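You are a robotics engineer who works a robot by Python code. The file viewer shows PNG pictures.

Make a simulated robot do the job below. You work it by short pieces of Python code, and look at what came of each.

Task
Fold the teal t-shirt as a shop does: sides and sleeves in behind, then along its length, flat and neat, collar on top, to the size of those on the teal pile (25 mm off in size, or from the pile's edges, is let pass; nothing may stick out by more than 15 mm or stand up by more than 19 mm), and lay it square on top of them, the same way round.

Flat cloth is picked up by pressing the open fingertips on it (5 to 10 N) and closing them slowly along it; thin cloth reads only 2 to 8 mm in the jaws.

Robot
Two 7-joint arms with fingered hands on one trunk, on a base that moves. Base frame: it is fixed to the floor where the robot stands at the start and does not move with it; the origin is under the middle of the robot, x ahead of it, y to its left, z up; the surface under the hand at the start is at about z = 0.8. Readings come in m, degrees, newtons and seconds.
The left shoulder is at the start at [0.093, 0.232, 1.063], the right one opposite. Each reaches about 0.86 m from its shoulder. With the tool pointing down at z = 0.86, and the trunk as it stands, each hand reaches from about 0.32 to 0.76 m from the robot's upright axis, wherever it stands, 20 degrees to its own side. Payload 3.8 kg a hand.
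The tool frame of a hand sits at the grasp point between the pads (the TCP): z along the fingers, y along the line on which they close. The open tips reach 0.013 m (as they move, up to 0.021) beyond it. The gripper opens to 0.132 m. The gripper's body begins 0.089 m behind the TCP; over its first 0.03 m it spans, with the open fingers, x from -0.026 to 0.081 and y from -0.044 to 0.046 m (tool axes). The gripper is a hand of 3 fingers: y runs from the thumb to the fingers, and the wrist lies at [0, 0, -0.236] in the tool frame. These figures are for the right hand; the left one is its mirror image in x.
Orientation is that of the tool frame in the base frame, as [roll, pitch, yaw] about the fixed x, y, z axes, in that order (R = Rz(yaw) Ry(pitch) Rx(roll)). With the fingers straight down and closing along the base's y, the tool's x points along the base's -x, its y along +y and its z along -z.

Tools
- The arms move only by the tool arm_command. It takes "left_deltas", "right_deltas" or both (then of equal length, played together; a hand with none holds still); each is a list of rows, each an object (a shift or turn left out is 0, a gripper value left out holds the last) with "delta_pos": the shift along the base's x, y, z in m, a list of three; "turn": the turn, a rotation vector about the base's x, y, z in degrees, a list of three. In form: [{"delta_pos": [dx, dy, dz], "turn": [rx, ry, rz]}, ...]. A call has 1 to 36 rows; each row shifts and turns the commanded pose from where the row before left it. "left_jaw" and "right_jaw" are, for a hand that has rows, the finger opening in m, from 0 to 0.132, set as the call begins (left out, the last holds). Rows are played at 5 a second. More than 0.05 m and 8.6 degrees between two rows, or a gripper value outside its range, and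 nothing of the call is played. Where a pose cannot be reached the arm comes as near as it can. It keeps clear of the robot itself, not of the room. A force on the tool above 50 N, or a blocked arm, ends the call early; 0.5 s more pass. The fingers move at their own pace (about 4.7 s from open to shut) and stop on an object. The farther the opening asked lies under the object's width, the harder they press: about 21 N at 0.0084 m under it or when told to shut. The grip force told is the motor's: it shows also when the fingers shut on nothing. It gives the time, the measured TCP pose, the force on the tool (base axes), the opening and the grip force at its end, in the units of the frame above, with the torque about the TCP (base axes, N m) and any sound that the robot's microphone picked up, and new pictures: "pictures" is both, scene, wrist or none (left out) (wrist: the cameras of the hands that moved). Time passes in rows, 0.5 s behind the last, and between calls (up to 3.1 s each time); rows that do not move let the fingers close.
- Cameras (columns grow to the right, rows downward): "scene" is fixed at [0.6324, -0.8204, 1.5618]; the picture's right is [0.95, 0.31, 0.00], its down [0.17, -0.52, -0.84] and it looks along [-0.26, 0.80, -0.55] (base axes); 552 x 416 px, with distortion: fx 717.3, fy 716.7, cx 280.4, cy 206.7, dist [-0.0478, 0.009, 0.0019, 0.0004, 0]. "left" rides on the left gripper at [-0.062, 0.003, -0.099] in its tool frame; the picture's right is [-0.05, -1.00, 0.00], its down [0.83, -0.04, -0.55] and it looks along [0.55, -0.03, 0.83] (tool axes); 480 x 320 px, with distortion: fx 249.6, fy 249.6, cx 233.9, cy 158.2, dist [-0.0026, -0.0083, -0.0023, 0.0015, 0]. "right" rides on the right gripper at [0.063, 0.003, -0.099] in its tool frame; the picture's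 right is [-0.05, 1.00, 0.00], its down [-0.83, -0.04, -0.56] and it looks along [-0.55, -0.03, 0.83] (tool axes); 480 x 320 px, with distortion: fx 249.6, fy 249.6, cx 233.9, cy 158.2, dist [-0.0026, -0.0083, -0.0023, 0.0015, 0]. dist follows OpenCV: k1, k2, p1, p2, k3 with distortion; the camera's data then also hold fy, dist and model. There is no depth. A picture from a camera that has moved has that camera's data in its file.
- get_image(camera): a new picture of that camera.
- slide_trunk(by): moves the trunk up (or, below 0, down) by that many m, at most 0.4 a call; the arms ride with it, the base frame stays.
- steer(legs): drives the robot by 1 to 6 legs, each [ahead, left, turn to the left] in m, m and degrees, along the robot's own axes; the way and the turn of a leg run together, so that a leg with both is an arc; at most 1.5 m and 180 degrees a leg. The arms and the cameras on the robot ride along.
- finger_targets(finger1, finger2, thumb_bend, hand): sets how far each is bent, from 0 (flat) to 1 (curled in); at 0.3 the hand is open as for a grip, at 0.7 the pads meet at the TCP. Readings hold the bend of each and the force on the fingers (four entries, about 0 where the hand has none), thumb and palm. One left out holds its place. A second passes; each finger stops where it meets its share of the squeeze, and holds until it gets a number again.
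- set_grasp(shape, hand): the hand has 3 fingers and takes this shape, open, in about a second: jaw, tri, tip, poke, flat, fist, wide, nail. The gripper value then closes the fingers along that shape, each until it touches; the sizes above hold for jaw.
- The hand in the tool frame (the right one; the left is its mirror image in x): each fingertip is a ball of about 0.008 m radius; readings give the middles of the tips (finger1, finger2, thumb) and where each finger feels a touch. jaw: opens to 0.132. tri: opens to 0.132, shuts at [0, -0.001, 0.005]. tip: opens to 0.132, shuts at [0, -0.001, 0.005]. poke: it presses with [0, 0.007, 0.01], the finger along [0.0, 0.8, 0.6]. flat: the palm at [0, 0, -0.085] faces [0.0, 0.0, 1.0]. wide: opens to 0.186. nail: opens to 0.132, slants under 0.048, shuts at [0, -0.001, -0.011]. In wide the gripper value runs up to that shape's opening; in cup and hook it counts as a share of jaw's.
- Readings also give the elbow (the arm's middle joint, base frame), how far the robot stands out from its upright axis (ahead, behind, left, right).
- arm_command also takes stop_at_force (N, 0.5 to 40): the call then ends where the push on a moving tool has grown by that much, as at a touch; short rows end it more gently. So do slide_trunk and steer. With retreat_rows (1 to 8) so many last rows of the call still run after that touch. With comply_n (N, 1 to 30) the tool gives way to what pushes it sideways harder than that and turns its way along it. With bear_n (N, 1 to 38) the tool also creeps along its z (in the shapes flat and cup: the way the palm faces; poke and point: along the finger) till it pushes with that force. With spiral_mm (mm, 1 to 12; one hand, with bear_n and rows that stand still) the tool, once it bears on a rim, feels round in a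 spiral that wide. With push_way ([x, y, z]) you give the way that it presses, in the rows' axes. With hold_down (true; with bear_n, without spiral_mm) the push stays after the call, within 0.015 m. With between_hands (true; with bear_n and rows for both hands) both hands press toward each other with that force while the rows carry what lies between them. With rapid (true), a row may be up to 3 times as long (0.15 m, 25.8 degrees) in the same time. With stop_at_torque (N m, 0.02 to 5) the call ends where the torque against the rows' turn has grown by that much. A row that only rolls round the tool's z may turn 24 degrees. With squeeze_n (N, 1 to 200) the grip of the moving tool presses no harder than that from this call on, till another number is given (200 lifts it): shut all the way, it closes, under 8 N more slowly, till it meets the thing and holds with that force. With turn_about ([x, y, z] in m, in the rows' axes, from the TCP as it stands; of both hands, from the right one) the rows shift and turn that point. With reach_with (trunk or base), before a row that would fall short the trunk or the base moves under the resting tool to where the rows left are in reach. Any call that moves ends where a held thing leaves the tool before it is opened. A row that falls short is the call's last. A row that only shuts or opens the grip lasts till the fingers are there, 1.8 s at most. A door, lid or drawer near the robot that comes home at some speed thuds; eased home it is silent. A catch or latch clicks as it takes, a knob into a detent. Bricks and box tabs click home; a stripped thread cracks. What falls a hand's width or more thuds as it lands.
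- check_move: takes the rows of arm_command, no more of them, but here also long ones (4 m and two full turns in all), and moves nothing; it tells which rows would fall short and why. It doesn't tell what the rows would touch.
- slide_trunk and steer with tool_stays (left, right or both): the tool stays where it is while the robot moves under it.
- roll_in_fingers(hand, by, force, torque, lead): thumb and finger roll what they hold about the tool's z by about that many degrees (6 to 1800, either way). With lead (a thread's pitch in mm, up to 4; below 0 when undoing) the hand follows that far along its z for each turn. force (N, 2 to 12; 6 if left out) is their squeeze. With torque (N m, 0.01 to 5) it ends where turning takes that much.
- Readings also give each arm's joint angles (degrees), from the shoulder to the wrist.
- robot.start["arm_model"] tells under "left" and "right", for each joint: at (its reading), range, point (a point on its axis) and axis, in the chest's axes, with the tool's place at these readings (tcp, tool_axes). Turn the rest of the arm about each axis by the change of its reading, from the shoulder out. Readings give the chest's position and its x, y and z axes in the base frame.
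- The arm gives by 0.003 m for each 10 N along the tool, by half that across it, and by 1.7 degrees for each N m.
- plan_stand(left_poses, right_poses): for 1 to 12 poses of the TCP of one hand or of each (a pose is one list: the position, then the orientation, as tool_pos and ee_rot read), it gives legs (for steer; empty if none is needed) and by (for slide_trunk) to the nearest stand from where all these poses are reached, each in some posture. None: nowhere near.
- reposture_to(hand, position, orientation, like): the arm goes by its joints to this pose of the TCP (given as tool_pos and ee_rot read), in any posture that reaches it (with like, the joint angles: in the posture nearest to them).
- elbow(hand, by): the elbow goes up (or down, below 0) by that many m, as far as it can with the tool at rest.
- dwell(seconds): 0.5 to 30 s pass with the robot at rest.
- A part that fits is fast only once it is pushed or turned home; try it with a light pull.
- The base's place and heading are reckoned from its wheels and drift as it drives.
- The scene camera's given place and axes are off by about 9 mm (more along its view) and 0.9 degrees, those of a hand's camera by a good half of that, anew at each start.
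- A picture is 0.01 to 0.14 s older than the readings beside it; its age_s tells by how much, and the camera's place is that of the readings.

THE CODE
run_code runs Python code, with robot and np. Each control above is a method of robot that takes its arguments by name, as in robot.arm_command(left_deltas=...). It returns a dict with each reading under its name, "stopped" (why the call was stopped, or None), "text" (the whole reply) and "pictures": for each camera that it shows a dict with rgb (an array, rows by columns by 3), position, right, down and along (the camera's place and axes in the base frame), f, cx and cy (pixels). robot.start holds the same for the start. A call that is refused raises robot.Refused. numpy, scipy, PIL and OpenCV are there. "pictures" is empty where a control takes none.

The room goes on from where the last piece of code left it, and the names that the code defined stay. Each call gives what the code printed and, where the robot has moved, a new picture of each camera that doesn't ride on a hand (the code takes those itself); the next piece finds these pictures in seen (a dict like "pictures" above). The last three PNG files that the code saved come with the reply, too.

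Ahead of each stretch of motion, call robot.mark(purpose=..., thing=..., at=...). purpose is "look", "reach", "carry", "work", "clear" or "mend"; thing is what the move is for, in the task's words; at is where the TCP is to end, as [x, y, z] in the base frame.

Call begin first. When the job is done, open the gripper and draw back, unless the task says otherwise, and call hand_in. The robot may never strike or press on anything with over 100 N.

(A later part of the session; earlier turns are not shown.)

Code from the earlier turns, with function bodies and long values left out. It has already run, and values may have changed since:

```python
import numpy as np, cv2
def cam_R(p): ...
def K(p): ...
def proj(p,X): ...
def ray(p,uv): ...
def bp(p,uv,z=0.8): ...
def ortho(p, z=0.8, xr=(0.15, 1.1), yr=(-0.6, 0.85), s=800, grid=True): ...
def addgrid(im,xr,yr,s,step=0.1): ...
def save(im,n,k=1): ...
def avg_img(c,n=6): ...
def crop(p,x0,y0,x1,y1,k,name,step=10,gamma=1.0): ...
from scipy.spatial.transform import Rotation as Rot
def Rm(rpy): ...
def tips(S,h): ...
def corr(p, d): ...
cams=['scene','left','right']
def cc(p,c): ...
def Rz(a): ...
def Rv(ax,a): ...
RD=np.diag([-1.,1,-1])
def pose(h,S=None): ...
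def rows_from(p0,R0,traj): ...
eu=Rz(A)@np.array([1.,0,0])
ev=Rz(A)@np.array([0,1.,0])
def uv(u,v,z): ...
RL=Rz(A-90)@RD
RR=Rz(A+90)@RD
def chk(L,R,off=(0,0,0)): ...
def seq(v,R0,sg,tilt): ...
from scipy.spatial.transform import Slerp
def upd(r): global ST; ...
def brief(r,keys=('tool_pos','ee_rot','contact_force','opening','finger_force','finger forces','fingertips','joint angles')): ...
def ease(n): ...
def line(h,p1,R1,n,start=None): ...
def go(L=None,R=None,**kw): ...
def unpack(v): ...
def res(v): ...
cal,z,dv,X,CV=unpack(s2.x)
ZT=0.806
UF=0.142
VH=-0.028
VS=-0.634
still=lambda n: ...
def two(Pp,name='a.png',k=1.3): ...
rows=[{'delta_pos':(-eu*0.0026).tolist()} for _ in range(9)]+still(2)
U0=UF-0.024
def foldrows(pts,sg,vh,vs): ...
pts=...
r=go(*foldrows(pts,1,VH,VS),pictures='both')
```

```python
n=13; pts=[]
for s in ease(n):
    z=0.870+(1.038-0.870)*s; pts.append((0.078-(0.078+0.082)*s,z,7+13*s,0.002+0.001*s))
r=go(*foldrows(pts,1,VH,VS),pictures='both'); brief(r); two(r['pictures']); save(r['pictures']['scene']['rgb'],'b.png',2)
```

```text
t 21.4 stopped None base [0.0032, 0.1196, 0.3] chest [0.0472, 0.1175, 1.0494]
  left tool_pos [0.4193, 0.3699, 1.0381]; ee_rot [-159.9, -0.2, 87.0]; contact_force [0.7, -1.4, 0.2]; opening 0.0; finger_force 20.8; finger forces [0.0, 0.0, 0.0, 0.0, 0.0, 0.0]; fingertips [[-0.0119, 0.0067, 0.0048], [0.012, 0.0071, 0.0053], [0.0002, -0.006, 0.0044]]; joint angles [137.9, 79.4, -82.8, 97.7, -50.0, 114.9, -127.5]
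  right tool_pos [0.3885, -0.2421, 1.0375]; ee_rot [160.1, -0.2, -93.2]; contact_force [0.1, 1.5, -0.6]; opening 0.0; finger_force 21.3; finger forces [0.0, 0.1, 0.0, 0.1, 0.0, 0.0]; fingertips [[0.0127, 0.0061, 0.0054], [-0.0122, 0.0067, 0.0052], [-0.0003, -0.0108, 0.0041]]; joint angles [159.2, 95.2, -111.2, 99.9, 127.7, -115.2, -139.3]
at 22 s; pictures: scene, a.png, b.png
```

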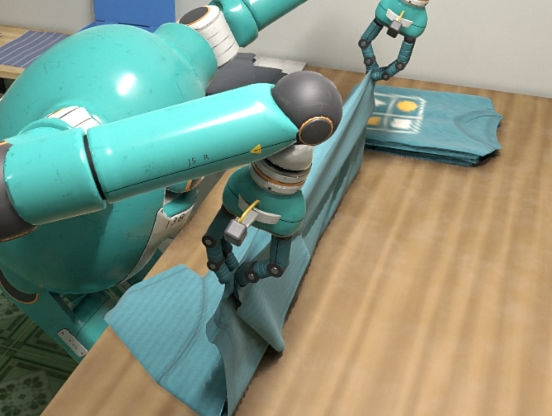

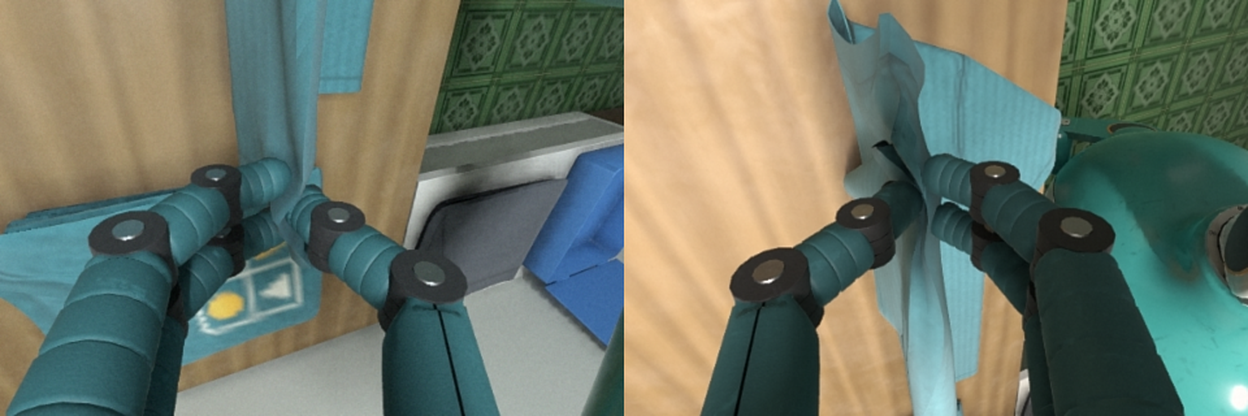

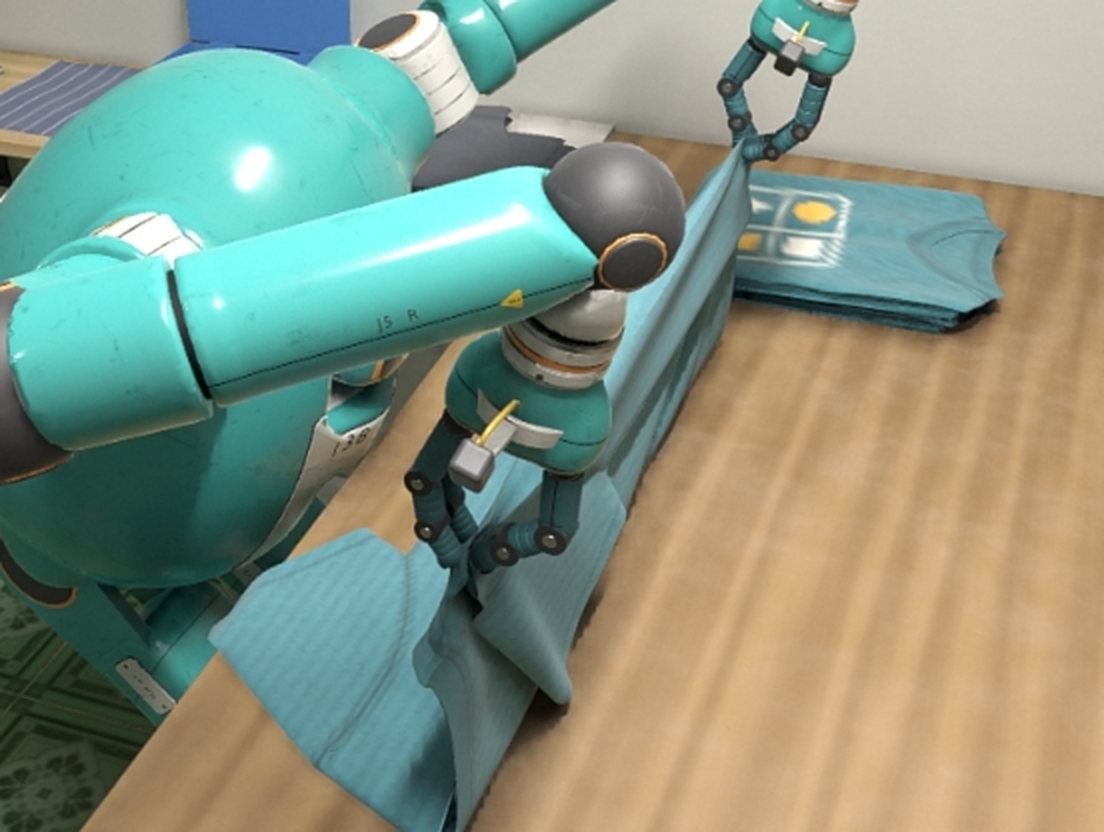

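```python
P2={c:avg_img(c,3) for c in cams}; C2={c:cc(P2[c],c) for c in cams}
crop(P2['scene'],170,200,350,416,5,'a.png',gamma=0.8)
crop(P2['right'],130,0,330,320,3.5,'b.png',gamma=0.8)
def tri(*a):
    A_=np.zeros((3,3)); b=np.zeros(3)
    for p,q in a:
        d=ray(p,q)[0]; d/=np.linalg.norm(d); M=np.eye(3)-np.outer(d,d); A_+=M; b+=M@np.array(p['position'])
    X=np.linalg.solve(A_,b); return X,[ (proj(p,X)[0]-q).round(1).tolist() for p,q in a]
print(tri((C2['scene'],(284.5,351)),(C2['right'],(170,142))))
```

```text
(array([ 0.4157, -0.1329,  0.8135]), [[-0.5, 0.2], [-0.3, 0.4]])
at 23 s; pictures: a.png, b.png
```

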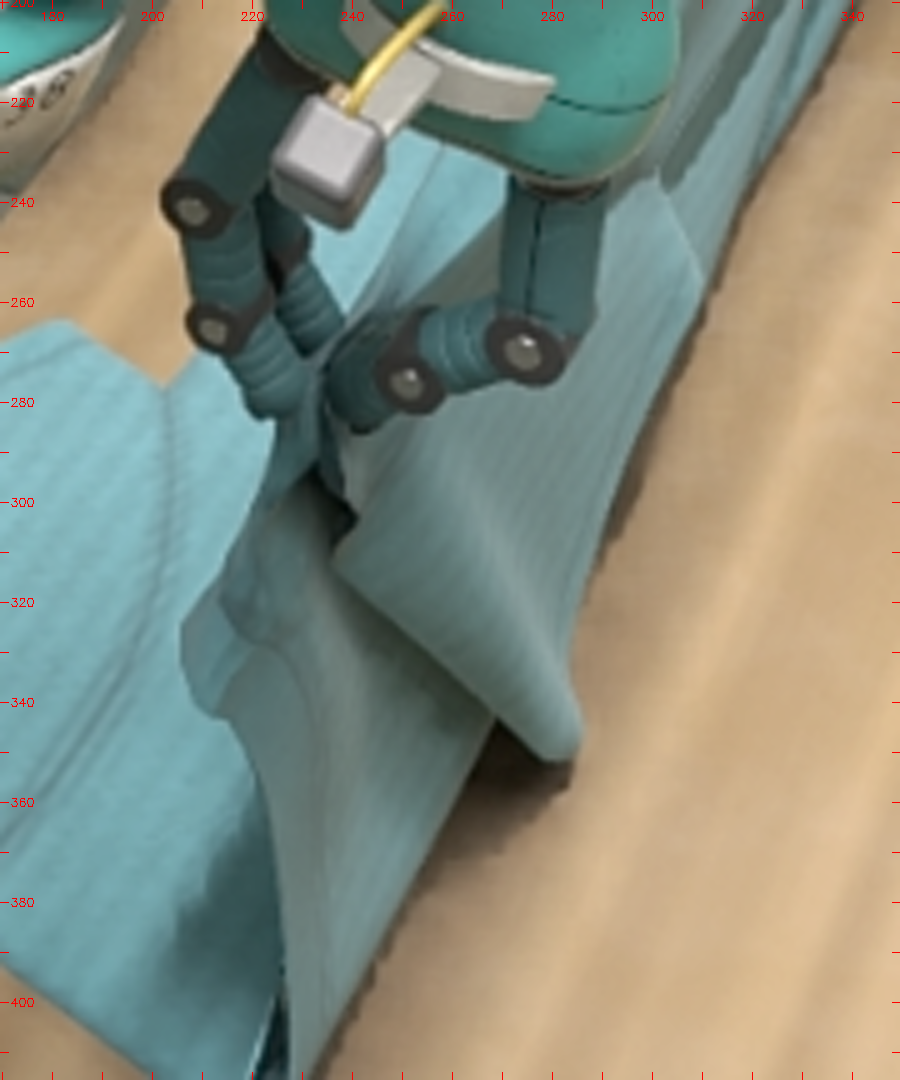

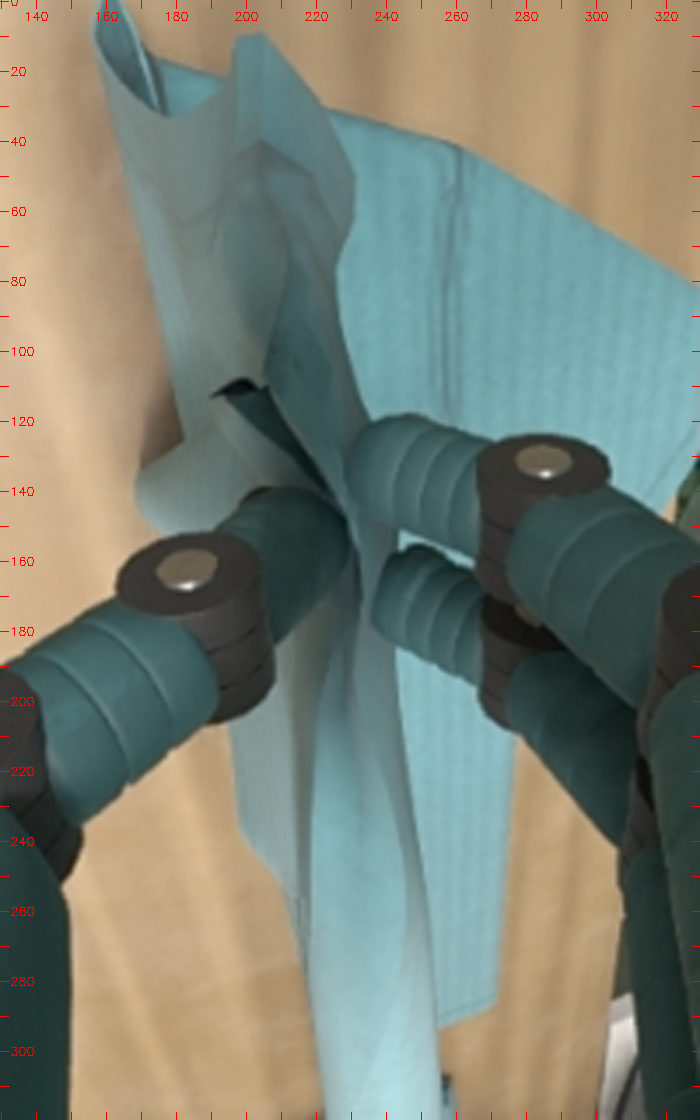

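```python
robot.mark(purpose='work',thing='teal t-shirt, fold far side and sleeve in behind',at=uv(0.145,VH,.831).tolist())
SS=0.003
pts=[(-0.089,1.042,18,SS),(-0.103,1.047,14,SS),(-0.116,1.050,11,SS),(-0.122,1.050,10,SS),(-0.120,1.046,10,SS)]
for s in ease(12):
    z=1.046-(1.046-0.885)*s; pts.append((-0.120+(0.039+0.120)*s,z,10+12*s,SS))
L,R=foldrows(pts,1,VH,VS)
end=[(0.075,0.85,24,SS),(0.11,0.834,20,SS),(0.145,0.831,15,SS),(0.19,0.845,3,SS)]
L2,R2=foldrows(end,1,VH,VS); chk(L+L2,R+R2)
```

```text
every row is in reach
left fingertips at the last pose, as now bent (base frame): [[0.698, 0.342, 0.839], [0.699, 0.366, 0.839], [0.685, 0.355, 0.841]]
right fingertips at the last pose, as now bent (base frame): [[0.652, -0.268, 0.84], [0.652, -0.244, 0.839], [0.67, -0.257, 0.84]]
at 23 s; pictures: scene
```

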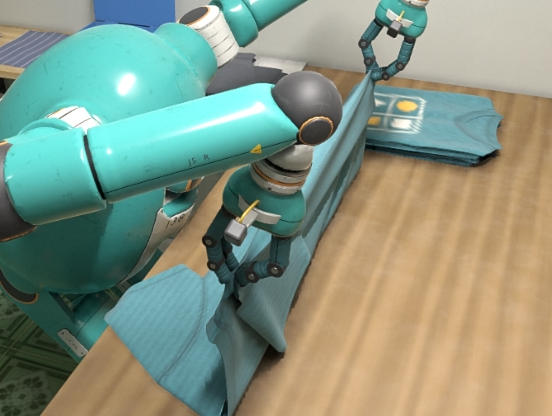

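```python
r=go(L,R,pictures='both'); brief(r); two(r['pictures']); save(r['pictures']['scene']['rgb'],'b.png',2)
```

```text
t 26.7 stopped None base [0.0032, 0.1196, 0.3] chest [0.0471, 0.1176, 1.0498]
  left tool_pos [0.5403, 0.3622, 0.8846]; ee_rot [-158.0, 0.5, 87.1]; contact_force [-0.1, -1.3, 0.4]; opening 0.0; finger_force 20.8; finger forces [0.0, 0.0, 0.0, 0.0, 0.0, 0.0]; fingertips [[-0.0119, 0.0067, 0.0048], [0.012, 0.0071, 0.0053], [0.0002, -0.006, 0.0044]]; joint angles [122.2, 62.0, -89.5, 72.0, -63.5, 103.7, -146.5]
  right tool_pos [0.508, -0.2482, 0.8841]; ee_rot [158.0, 0.1, -92.9]; contact_force [-0.4, 1.3, 0.1]; opening 0.0; finger_force 21.0; finger forces [0.0, 0.0, 0.1, 0.0, 0.1, 0.1]; fingertips [[0.0127, 0.0061, 0.0054], [-0.0122, 0.0067, 0.0052], [-0.0003, -0.0108, 0.0041]]; joint angles [131.5, 77.0, -110.0, 76.8, 121.7, -97.9, -156.2]
at 27 s; pictures: scene, a.png, b.png
```

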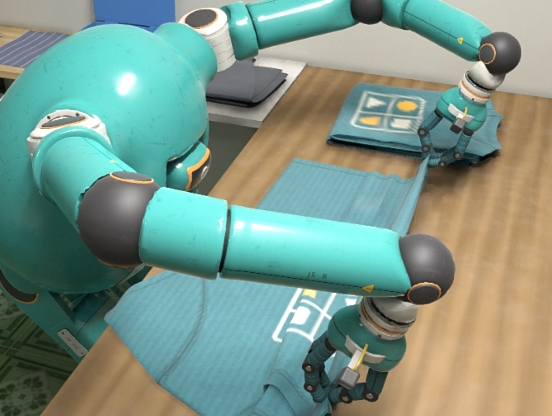

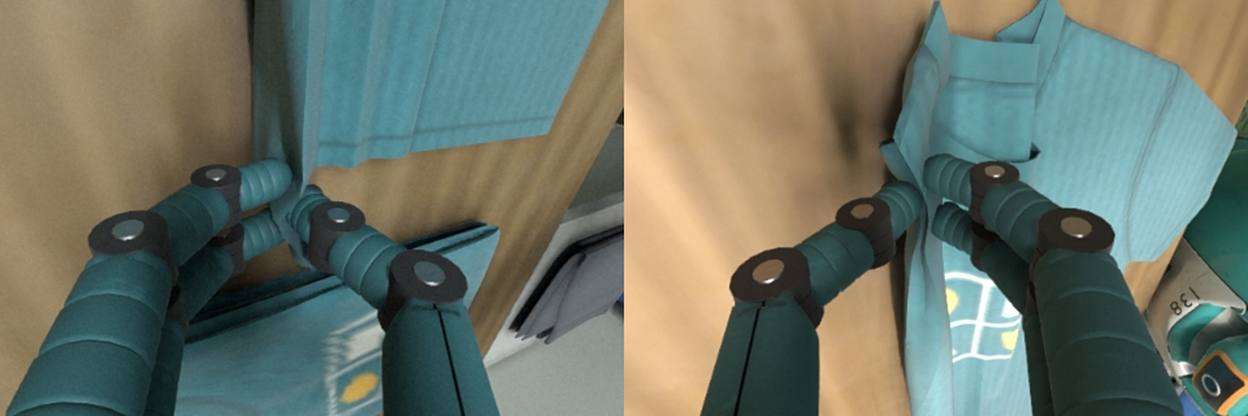

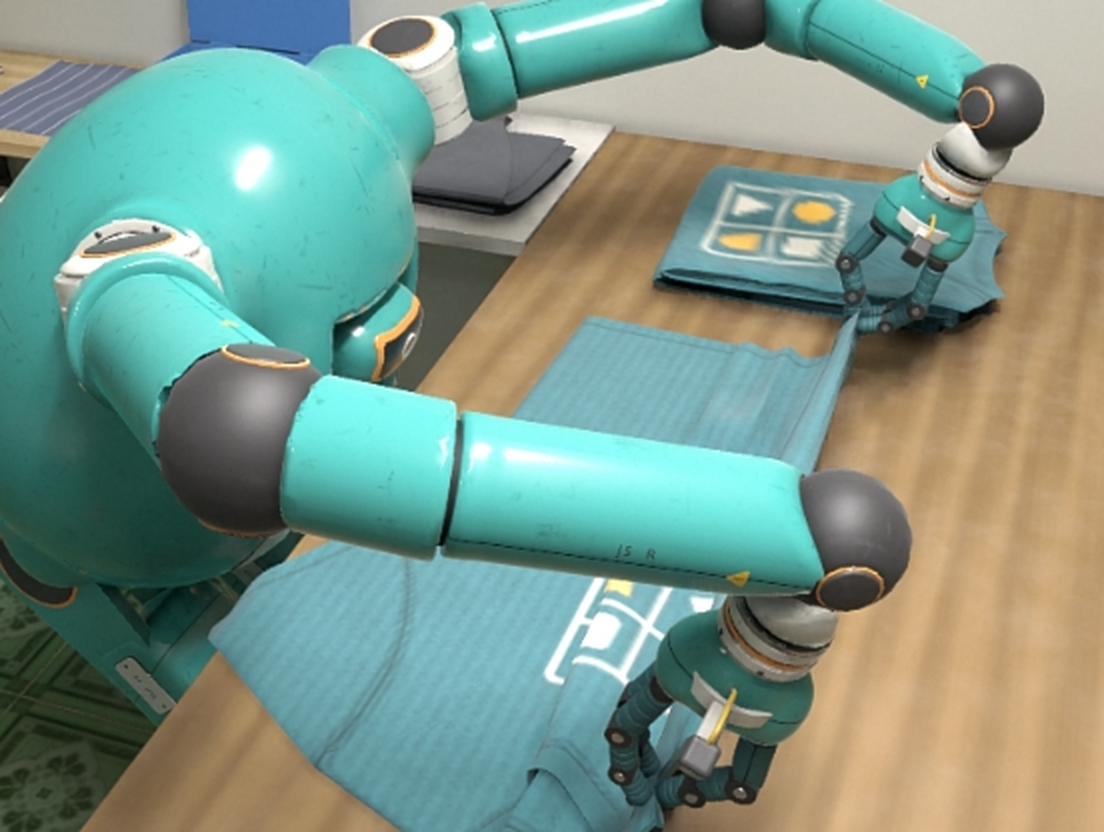

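```python
pts=[(0.046,0.878,22,SS),(0.058,0.866,23,SS),(0.072,0.853,23,SS),(0.087,0.843,22,SS),(0.102,0.836,21,SS),(0.116,0.833,19,SS),(0.128,0.832,17,SS),(0.138,0.8315,16,SS),(0.145,0.8315,15,SS)]
r=go(*foldrows(pts,1,VH,VS),pictures='both'); brief(r); two(r['pictures']); save(r['pictures']['scene']['rgb'],'b.png',2)
```

```text
t 29.5 stopped None base [0.0032, 0.1196, 0.3] chest [0.0469, 0.1179, 1.0498]
  left tool_pos [0.6465, 0.3578, 0.8319]; ee_rot [-165.2, -0.2, 87.0]; contact_force [-0.3, -1.1, 0.7]; opening 0.0; finger_force 20.9; finger forces [0.0, 0.0, 0.1, 0.0, 0.0, 0.0]; fingertips [[-0.0119, 0.0067, 0.0048], [0.012, 0.0071, 0.0053], [0.0002, -0.006, 0.0044]]; joint angles [118.4, 41.0, -90.6, 31.9, -71.8, 100.4, -167.0]
  right tool_pos [0.6146, -0.2526, 0.8321]; ee_rot [165.1, -0.1, -93.0]; contact_force [-0.3, 1.1, -0.1]; opening 0.0; finger_force 21.5; finger forces [0.0, 0.1, 0.1, 0.0, 0.1, 0.0]; fingertips [[0.0127, 0.0061, 0.0054], [-0.0122, 0.0067, 0.0052], [-0.0003, -0.0108, 0.0041]]; joint angles [121.4, 58.6, -108.4, 43.5, 121.1, -93.7, -171.0]
at 29 s; pictures: scene, a.png, b.png
```

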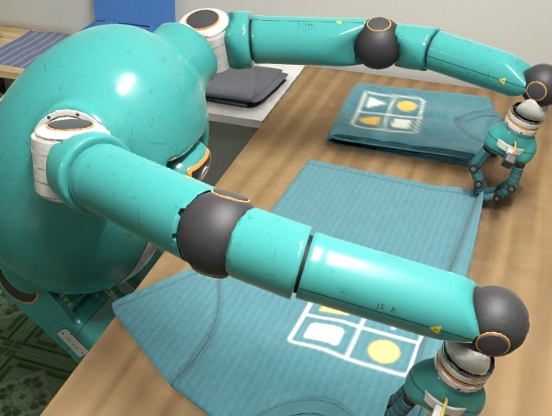

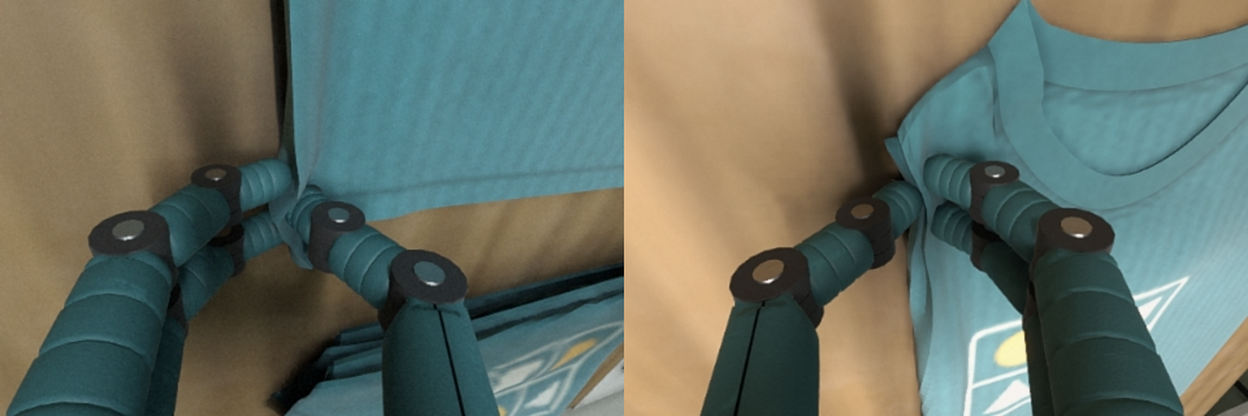

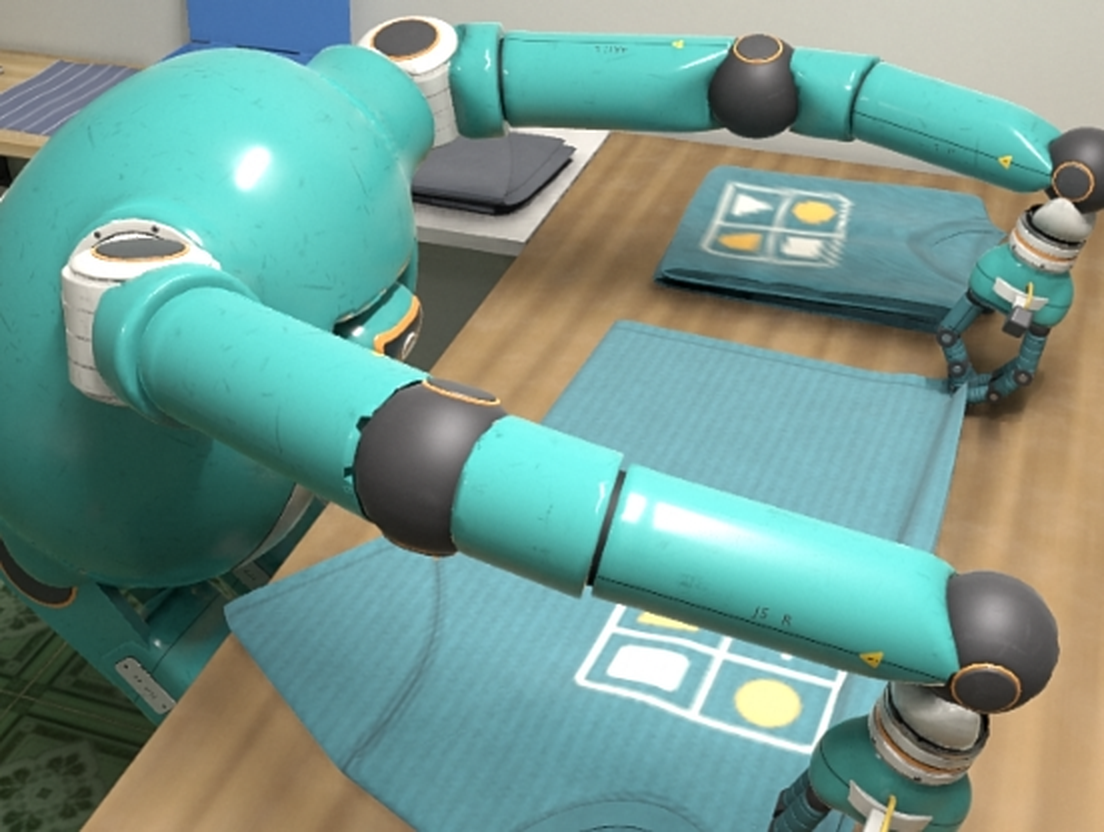

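```python
robot.mark(purpose='clear',thing='teal t-shirt, let go of the far fold',at=uv(0.16,VH,.834).tolist())
pts=[(0.145,0.8315,15,0.002),(0.145,0.8315,15,0.001),(0.146,0.8315,15,0.001),(0.148,0.8315,14,0.001),(0.151,0.8315,13,0.001),(0.155,0.8315,12,0.001),(0.159,0.832,11,0.001),(0.162,0.832,10,0.001)]
r=go(*foldrows(pts,1,VH,VS),left_jaw=0.05,right_jaw=0.05,pictures='both'); brief(r); two(r['pictures']); save(r['pictures']['scene']['rgb'],'b.png',2)
```

```text
t 31.5 stopped None base [0.0032, 0.1196, 0.3] chest [0.047, 0.1177, 1.0498]
  left tool_pos [0.6639, 0.3546, 0.8314]; ee_rot [-170.0, -0.3, 86.9]; contact_force [0.1, 0.0, 0.1]; opening 0.0508; finger_force 0.1; finger forces [0.0, 0.0, 0.0, 0.0, 0.0, 0.1]; fingertips [[-0.0118, 0.033, 0.0051], [0.0119, 0.0326, 0.0046], [-0.0005, -0.0341, 0.0042]]; joint angles [118.7, 41.8, -90.2, 33.8, -73.1, 95.9, -166.0]
  right tool_pos [0.6313, -0.2531, 0.8319]; ee_rot [169.6, 0.3, -93.1]; contact_force [-0.3, 0.0, 0.3]; opening 0.05; finger_force 0.1; finger forces [0.1, 0.0, 0.0, 0.1, 0.1, 0.1]; fingertips [[0.012, 0.0329, 0.0056], [-0.0122, 0.0329, 0.0048], [-0.0002, -0.0343, 0.0035]]; joint angles [121.4, 59.4, -107.2, 44.5, 119.8, -89.6, -170.4]
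at 31 s; pictures: scene, a.png, b.png
```

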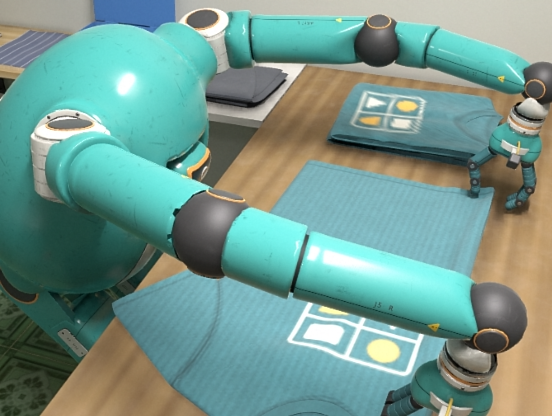

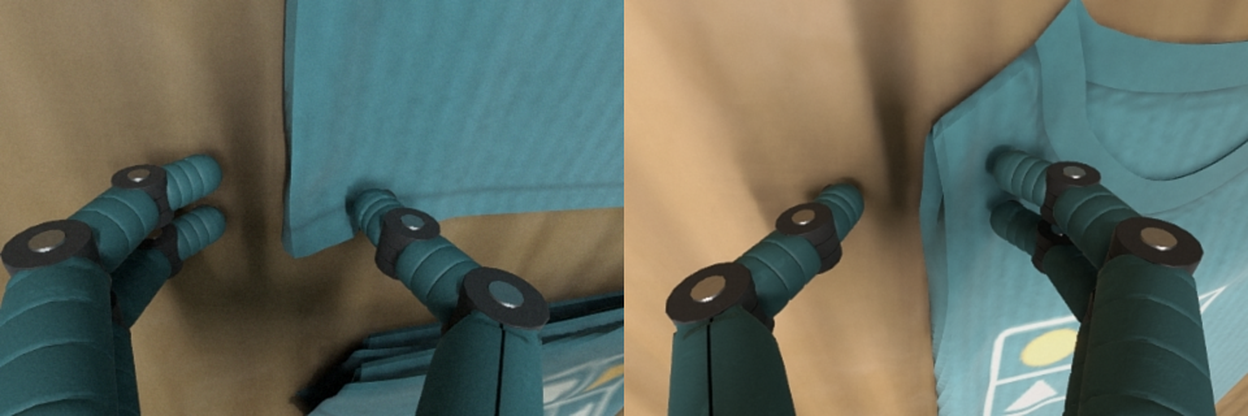

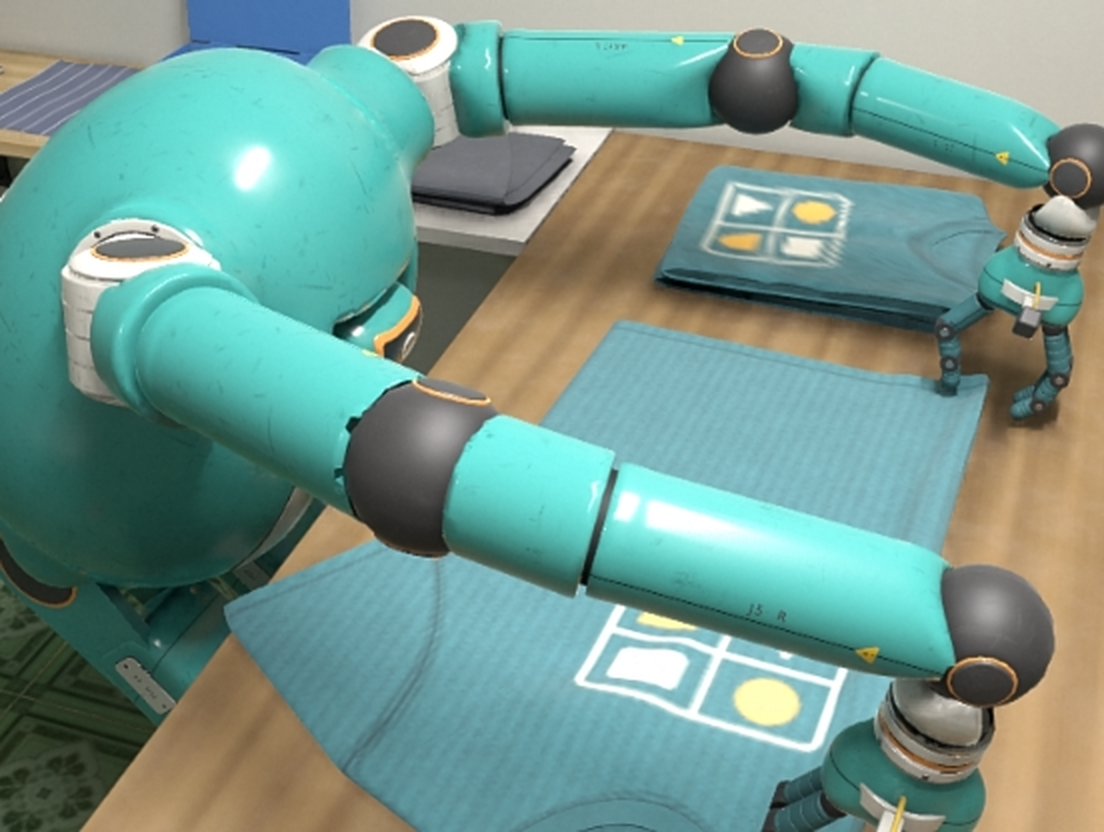

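```python
robot.mark(purpose='reach',thing='teal t-shirt, near fold line at hem and shoulder',at=uv(-0.115,VH,.818).tolist())
def bez(P,n,e=True):
    P=np.array(P,float); from math import comb; m=len(P)-1
    return [sum(comb(m,i)*s**i*(1-s)**(m-i)*P[i] for i in range(m+1)) for s in (ease(n) if e else np.arange(1,n+1)/n)]
pts=bez([(0.162,0.832,10,0.001),(0.165,0.90,4,0.0),(0.10,0.96,0,0.0),(0.0,0.96,0,0.0)],11)
L=[(uv(u,VH,z),Rv(ev,t)@RL) for u,z,t,s in pts]; R=[(uv(u,VS,z),Rv(ev,t)@RR) for u,z,t,s in pts]
r=go(L,R); brief(r)
P3={c:avg_img(c,3) for c in cams}; C3={c:cc(P3[c],c) for c in cams}; two(P3)
xr=(0.1,0.8); yr=(-0.4,0.5)
save(ortho(C3['scene'],ZT+.002,xr,yr,1200),'b.png')
o=[ortho(C3[c],ZT+.002,xr,yr,1200,False) for c in ['left','right']]
o[1][:,:int(0.23*1200)]=o[0][:,:int(0.23*1200)]
save(addgrid(o[1],xr,yr,1200),'c.png')
```

```text
t 34.1 stopped None base [0.0031, 0.1196, 0.3] chest [0.047, 0.1177, 1.0497]
  left tool_pos [0.5008, 0.3624, 0.9602]; ee_rot [-179.8, 0.1, 86.8]; contact_force [0.6, -0.1, 0.7]; opening 0.0508; finger_force 0.1; finger forces [0.0, 0.0, 0.0, 0.1, 0.0, 0.1]; fingertips [[-0.0118, 0.033, 0.0051], [0.0119, 0.0326, 0.0046], [-0.0005, -0.0341, 0.0042]]; joint angles [132.3, 80.5, -85.6, 103.7, -69.6, 93.3, -131.4]
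  right tool_pos [0.4698, -0.2432, 0.9609]; ee_rot [-179.8, -0.1, -93.1]; contact_force [0.0, 0.3, 0.3]; opening 0.05; finger_force 0.0; finger forces [0.0, 0.0, 0.0, 0.1, 0.0, 0.1]; fingertips [[0.012, 0.0329, 0.0056], [-0.0122, 0.0329, 0.0048], [-0.0002, -0.0343, 0.0035]]; joint angles [146.1, 97.5, -104.9, 106.3, 110.4, -92.3, -141.1]
at 34 s; pictures: scene, a.png, b.png, c.png
```

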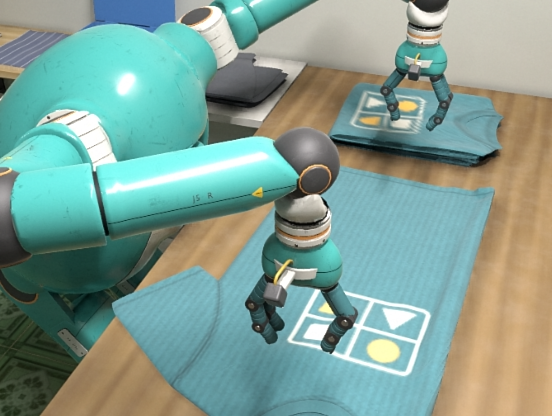

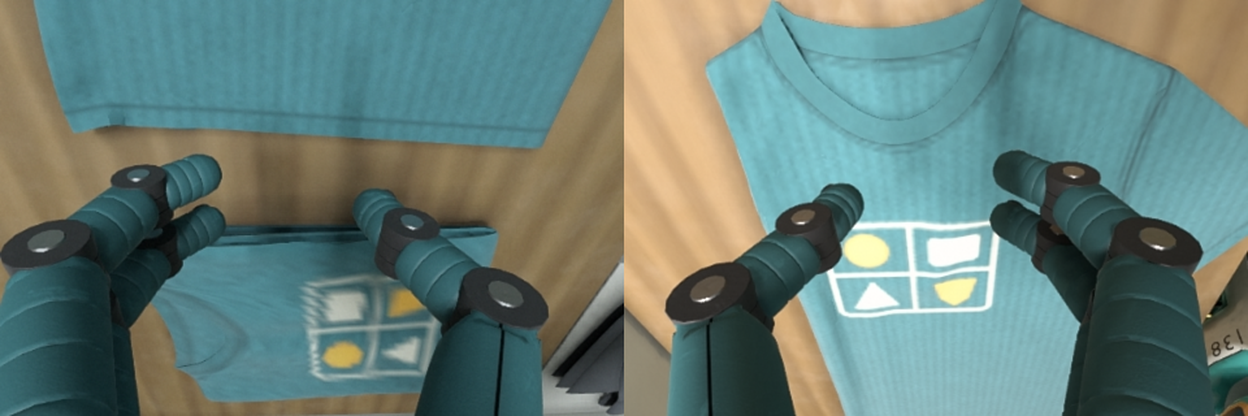

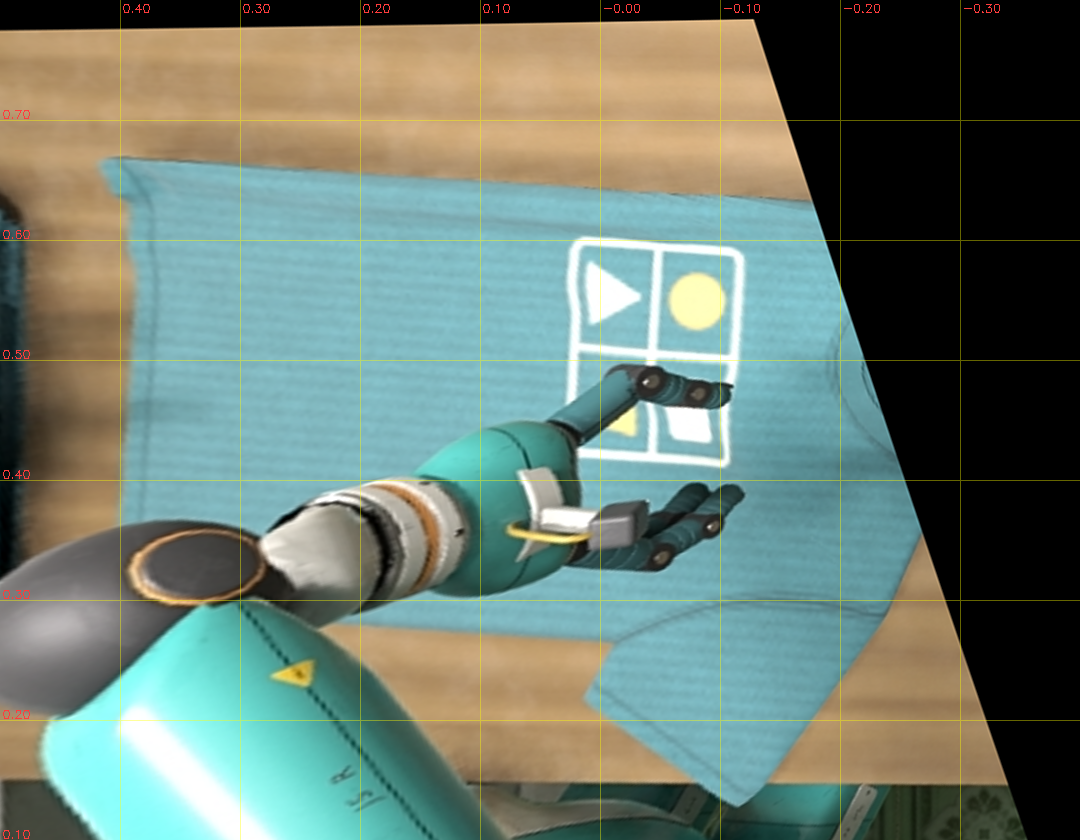

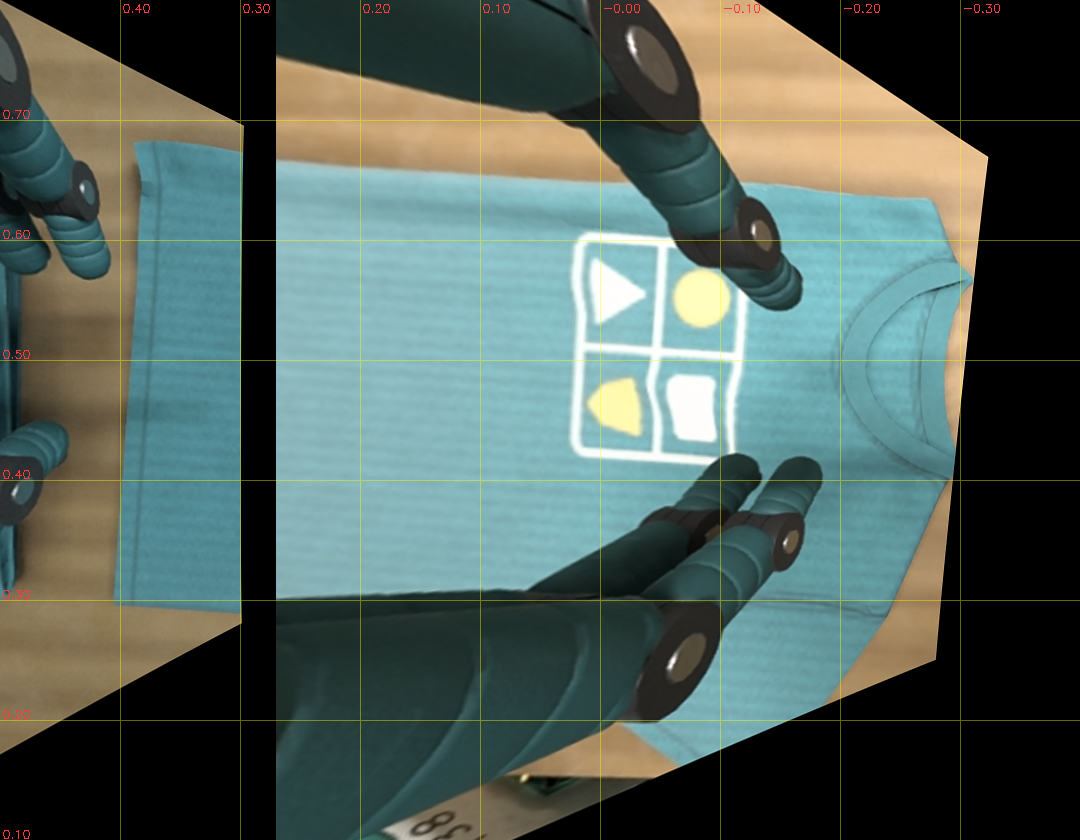

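```python
O=np.array([0.673,0.387,0]); A=-3.5
eu=Rz(A)@np.array([1.,0,0]); ev=Rz(A)@np.array([0,1.,0]); RL=Rz(A-90)@RD; RR=Rz(A+90)@RD
UN=-0.284; VH=-0.032; VS=-0.6375
print(uv(UN,VH,0),uv(UN,VS,0))
test=[(UN,0.83,0,0),(UN,0.818,0,0),(-0.26,0.818,0,0),(-0.15,0.93,10,0),(-0.025,1.047,15,0),(-0.185,0.885,20,0),(-0.25,0.835,18,0),(-0.28,0.8315,14,0),(-0.295,0.8315,12,0),(-0.31,0.832,8,0)]
chk(*foldrows(test,-1,VH,VS))
im=ortho(C3['scene'],ZT+.002,xr,yr,1200,False); o=[ortho(C3[c],ZT+.002,xr,yr,1200,False) for c in ['left','right']]; o[1][:,:276]=o[0][:,:276]; im=o[1]
def mk(im,p,xr,yr,s,col=(255,0,0),r=4): cv2.circle(im,(int((yr[1]-p[1])*s),int((xr[1]-p[0])*s)),r,col,1)
for v in (VH,VS):
    for du in(-.034,0,.034): mk(im,uv(UN+du,v,0),xr,yr,1200,r=9)
for v in np.arange(0,-.7,-.02): mk(im,uv(0,v,0),xr,yr,1200,r=1); mk(im,uv(UN,v,0),xr,yr,1200,r=1)
save(im,'a.png')
```

```text
[0.3876 0.3724 0.    ] [ 0.3506 -0.232   0.    ]
right hand would fall short: row 8, 9, 10 (row 8: joint 1, 4 at its end (1 is at the shoulder); short by 0.011 m and 1.0 degrees; another posture of the arm reaches the last pose; with reach_with the robot looks for a place from which the rows are in reach)
left fingertips at the last pose, as now bent (base frame): [[0.395, 0.36, 0.832], [0.396, 0.384, 0.832], [0.329, 0.376, 0.823]]
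right fingertips at the last pose, as now bent (base frame): [[0.292, -0.241, 0.822], [0.294, -0.217, 0.822], [0.359, -0.233, 0.832]]
at 34 s; pictures: scene, a.png
```

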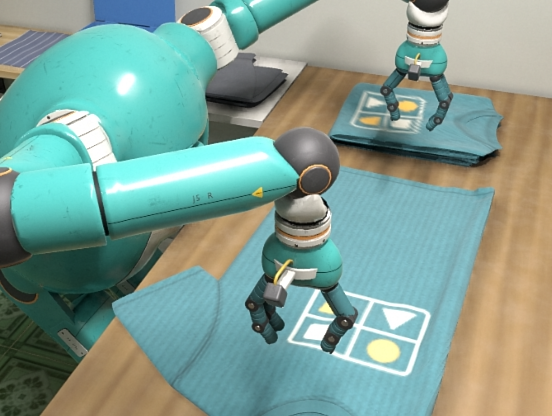

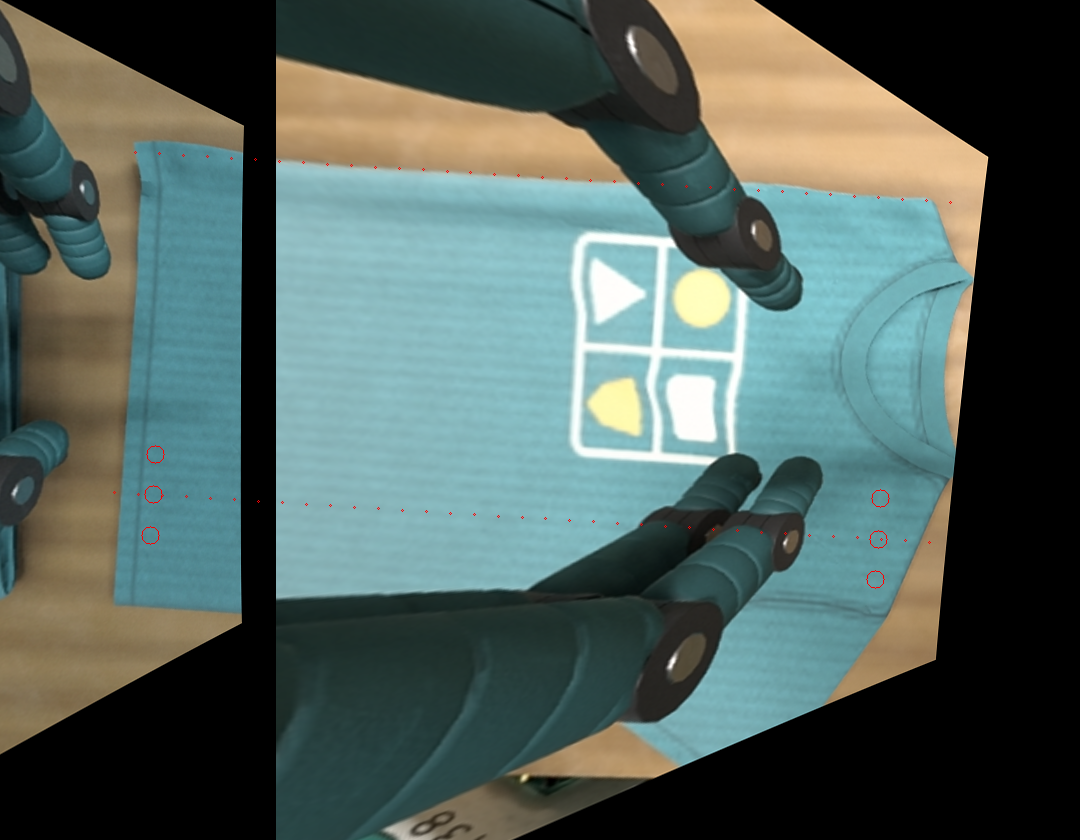

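```python
for tl_ in (10,7):
    test=[(UN,0.818,0,0),(-0.26,0.818,0,0),(-0.15,0.93,10,0),(-0.025,1.047,15,0),(-0.185,0.885,20,0),(-0.25,0.835,tl_+4,0),(-0.28,0.8315,tl_,0),(-0.295,0.8315,tl_-3,0),(-0.30,0.832,tl_-6,0)]
    chk(*foldrows(test,-1,VH,VS))
def P6(p,R): return list(map(float,p))+list(map(float,Rot.from_matrix(R).as_euler('xyz',degrees=True)))
def pileposes(t0,t1):
    Lp=[];Rp=[]
    for s in (0,.33,.66,1):
        x=0.66-(0.66-0.33)*s; z=1.195-(1.195-0.86)*s; t=t0+(t1-t0)*s; R=Rv([0,1,0],-t)@Rz(90)@RD
        Lp.append(P6([x,0.745,z],R)); Rp.append(P6([x,0.515,z],R))
    return Lp,Rp
for t0,t1 in [(30,15),(45,15),(60,20),(75,20)]:
    Lp,Rp=pileposes(t0,t1); r=robot.plan_stand(left_poses=Lp,right_poses=Rp); print(t0,t1,r['text'])
R0=Rz(A)@RD
r=robot.plan_stand(left_poses=[P6([0.615,0.055,0.82],R0)],right_poses=[P6([0.38,0.07,0.82],R0)]); print(r['text'])
```

```text
every row is in reach
left fingertips at the last pose, as now bent (base frame): [[0.405, 0.359, 0.83], [0.406, 0.383, 0.83], [0.338, 0.375, 0.826]]
right fingertips at the last pose, as now bent (base frame): [[0.302, -0.242, 0.824], [0.303, -0.218, 0.824], [0.369, -0.233, 0.83]]
every row is in reach
left fingertips at the last pose, as now bent (base frame): [[0.404, 0.359, 0.828], [0.406, 0.383, 0.828], [0.338, 0.375, 0.828]]
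right fingertips at the last pose, as now bent (base frame): [[0.301, -0.242, 0.826], [0.303, -0.218, 0.826], [0.369, -0.233, 0.828]]
30 15 legs: [[0.075, 0.225, 0.0], [0.0, 0.0, 15.0]]
by: 0.1
45 15 legs: [[0.075, 0.225, 0.0], [0.0, 0.0, 15.0]]
by: 0.1
60 20 legs: [[0.075, 0.225, 0.0], [0.0, 0.0, 15.0]]
by: 0.1
75 20 legs: [[0.0, 0.225, 0.0], [0.0, 0.0, 15.0]]
by: 0.0
legs: [[0.0, -0.075, 0.0], [0.0, 0.0, -15.0]]
by: 0.0
at 34 s; pictures: scene
```

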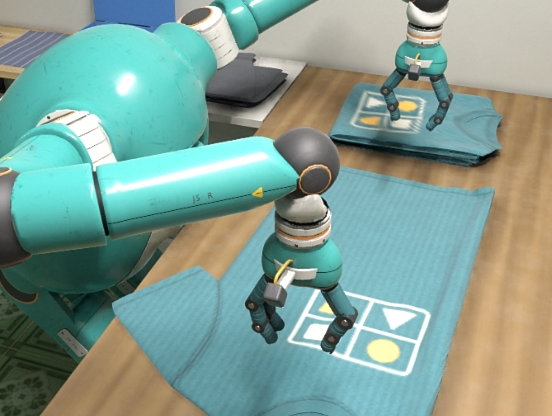

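```python
robot.mark(purpose='reach',thing='teal t-shirt, near fold line at hem and shoulder',at=uv(UN,VH,.818).tolist())
def arc(h,p1,R1,n,mid):
    p0,R0=pose(h); sl=Slerp([0,1],Rot.from_matrix([R0,R1]))
    return [(p,sl(min(s,1)).as_matrix()) for p,s in zip(bez([p0]+list(mid)+[p1],n),ease(n))]
r=go(arc('left',uv(UN,VH,0.827),RL,10,[uv(UN,VH,0.93)]),arc('right',uv(UN,VS,0.827),RR,10,[uv(UN,VS,0.93)])); brief(r)
r=upd(robot.arm_command(left_deltas=still(6),right_deltas=still(6),bear_n=7,pictures='both')); brief(r); two(r['pictures'])
```

```text
t 36.6 stopped None base [0.0032, 0.1196, 0.3] chest [0.0471, 0.1177, 1.0502]
  left tool_pos [0.3875, 0.3714, 0.8276]; ee_rot [179.9, -0.1, 86.7]; contact_force [0.5, -0.2, 0.2]; opening 0.0508; finger_force 0.1; finger forces [0.1, 0.0, 0.0, 0.0, 0.0, 0.0]; fingertips [[-0.0118, 0.033, 0.0051], [0.0119, 0.0326, 0.0046], [-0.0005, -0.0341, 0.0042]]; joint angles [121.4, 92.3, -93.7, 134.8, -83.8, 75.2, -116.2]
  right tool_pos [0.3507, -0.2323, 0.8261]; ee_rot [180.0, -0.2, -93.0]; contact_force [-0.3, 0.0, 0.1]; opening 0.05; finger_force 0.0; finger forces [0.0, 0.0, 0.0, 0.1, 0.0, 0.0]; fingertips [[0.012, 0.0329, 0.0056], [-0.0122, 0.0329, 0.0048], [-0.0002, -0.0343, 0.0035]]; joint angles [132.0, 113.1, -110.1, 137.2, 94.5, -75.7, -128.5]
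t 38.1 stopped None base [0.0031, 0.1196, 0.3] chest [0.0464, 0.1178, 1.0503]
  left tool_pos [0.3879, 0.3719, 0.8179]; ee_rot [179.6, -0.1, 86.7]; contact_force [0.3, 0.7, 5.7]; opening 0.0508; finger_force 0.1; finger forces [0.0, 0.0, 0.1, 0.0, 0.0, 0.0]; fingertips [[-0.0118, 0.033, 0.0051], [0.0119, 0.0326, 0.0046], [-0.0005, -0.0341, 0.0042]]; joint angles [119.9, 91.9, -94.1, 134.8, -85.8, 73.9, -115.7]
  right tool_pos [0.3509, -0.2323, 0.8169]; ee_rot [-179.9, -0.3, -93.0]; contact_force [-0.9, -0.9, 8.2]; opening 0.0504; finger_force 0.0; finger forces [0.0, 0.0, 0.1, 0.1, 0.0, 0.1]; fingertips [[0.012, 0.0329, 0.0056], [-0.0122, 0.0329, 0.0048], [-0.0002, -0.0343, 0.0035]]; joint angles [130.6, 112.5, -110.7, 137.2, 93.0, -74.0, -128.1]
at 38 s; pictures: scene, a.png
```

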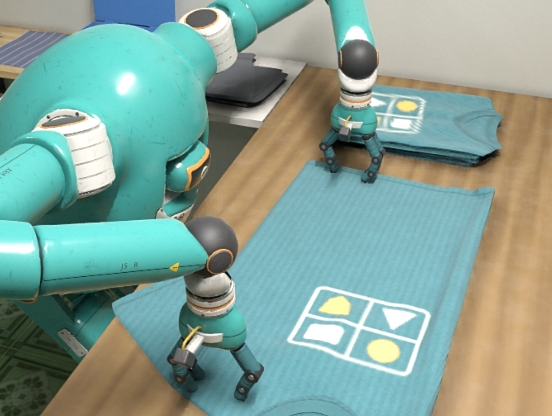

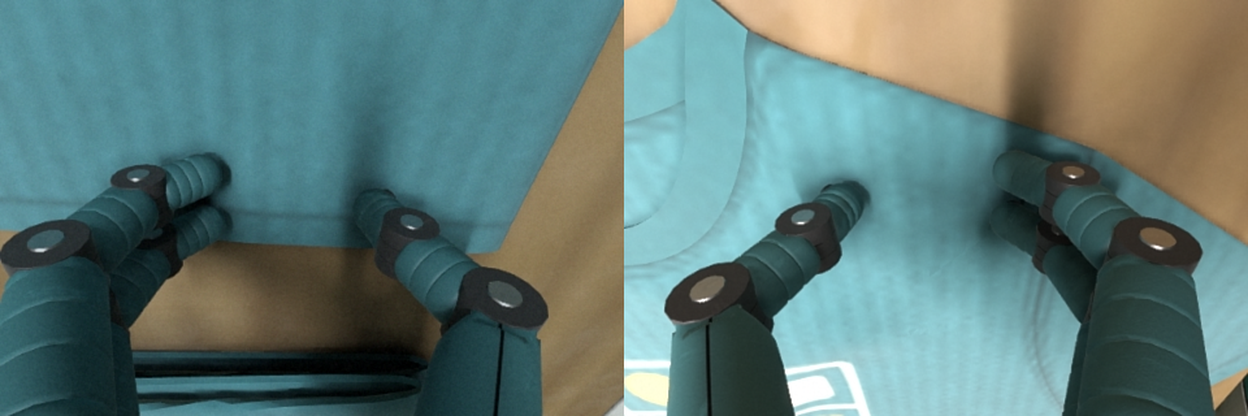

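```python
print(r['left_ft_torque'],r['right_ft_torque'])
robot.mark(purpose='work',thing='teal t-shirt, pinch up the near fold line',at=uv(UN+.023,VH,.818).tolist())
rows=[{'delta_pos':(eu*0.0026).tolist()} for _ in range(9)]+still(3)
r=upd(robot.arm_command(left_deltas=rows,right_deltas=rows,left_jaw=0,right_jaw=0,bear_n=7,pictures='both')); brief(r)
two(r['pictures'])
```

```text
[0.0, -0.09, 0.03] [-0.06, -0.01, 0.01]
t 41.0 stopped None base [0.0032, 0.1196, 0.3] chest [0.0464, 0.1177, 1.0502]
  left tool_pos [0.4123, 0.3696, 0.8188]; ee_rot [179.5, 0.0, 86.7]; contact_force [2.1, -1.0, 7.8]; opening 0.0; finger_force 3.4; finger forces [0.1, 0.1, 0.0, 0.1, 0.0, 0.0]; fingertips [[-0.0114, 0.0044, 0.0059], [0.0119, 0.0074, 0.006], [-0.0002, -0.0133, 0.0046]]; joint angles [119.5, 89.3, -93.3, 129.8, -84.7, 74.4, -118.2]
  right tool_pos [0.3741, -0.2334, 0.8177]; ee_rot [-179.9, -0.2, -93.1]; contact_force [-2.4, 0.6, 9.5]; opening 0.0; finger_force 7.0; finger forces [0.1, 0.1, 0.0, 0.0, 0.0, 0.0]; fingertips [[0.012, 0.0097, 0.0054], [-0.0117, 0.0087, 0.0054], [-0.0008, -0.0087, 0.0042]]; joint angles [130.0, 109.0, -109.9, 132.7, 94.4, -73.3, -129.5]
at 42 s; pictures: scene, a.png
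```

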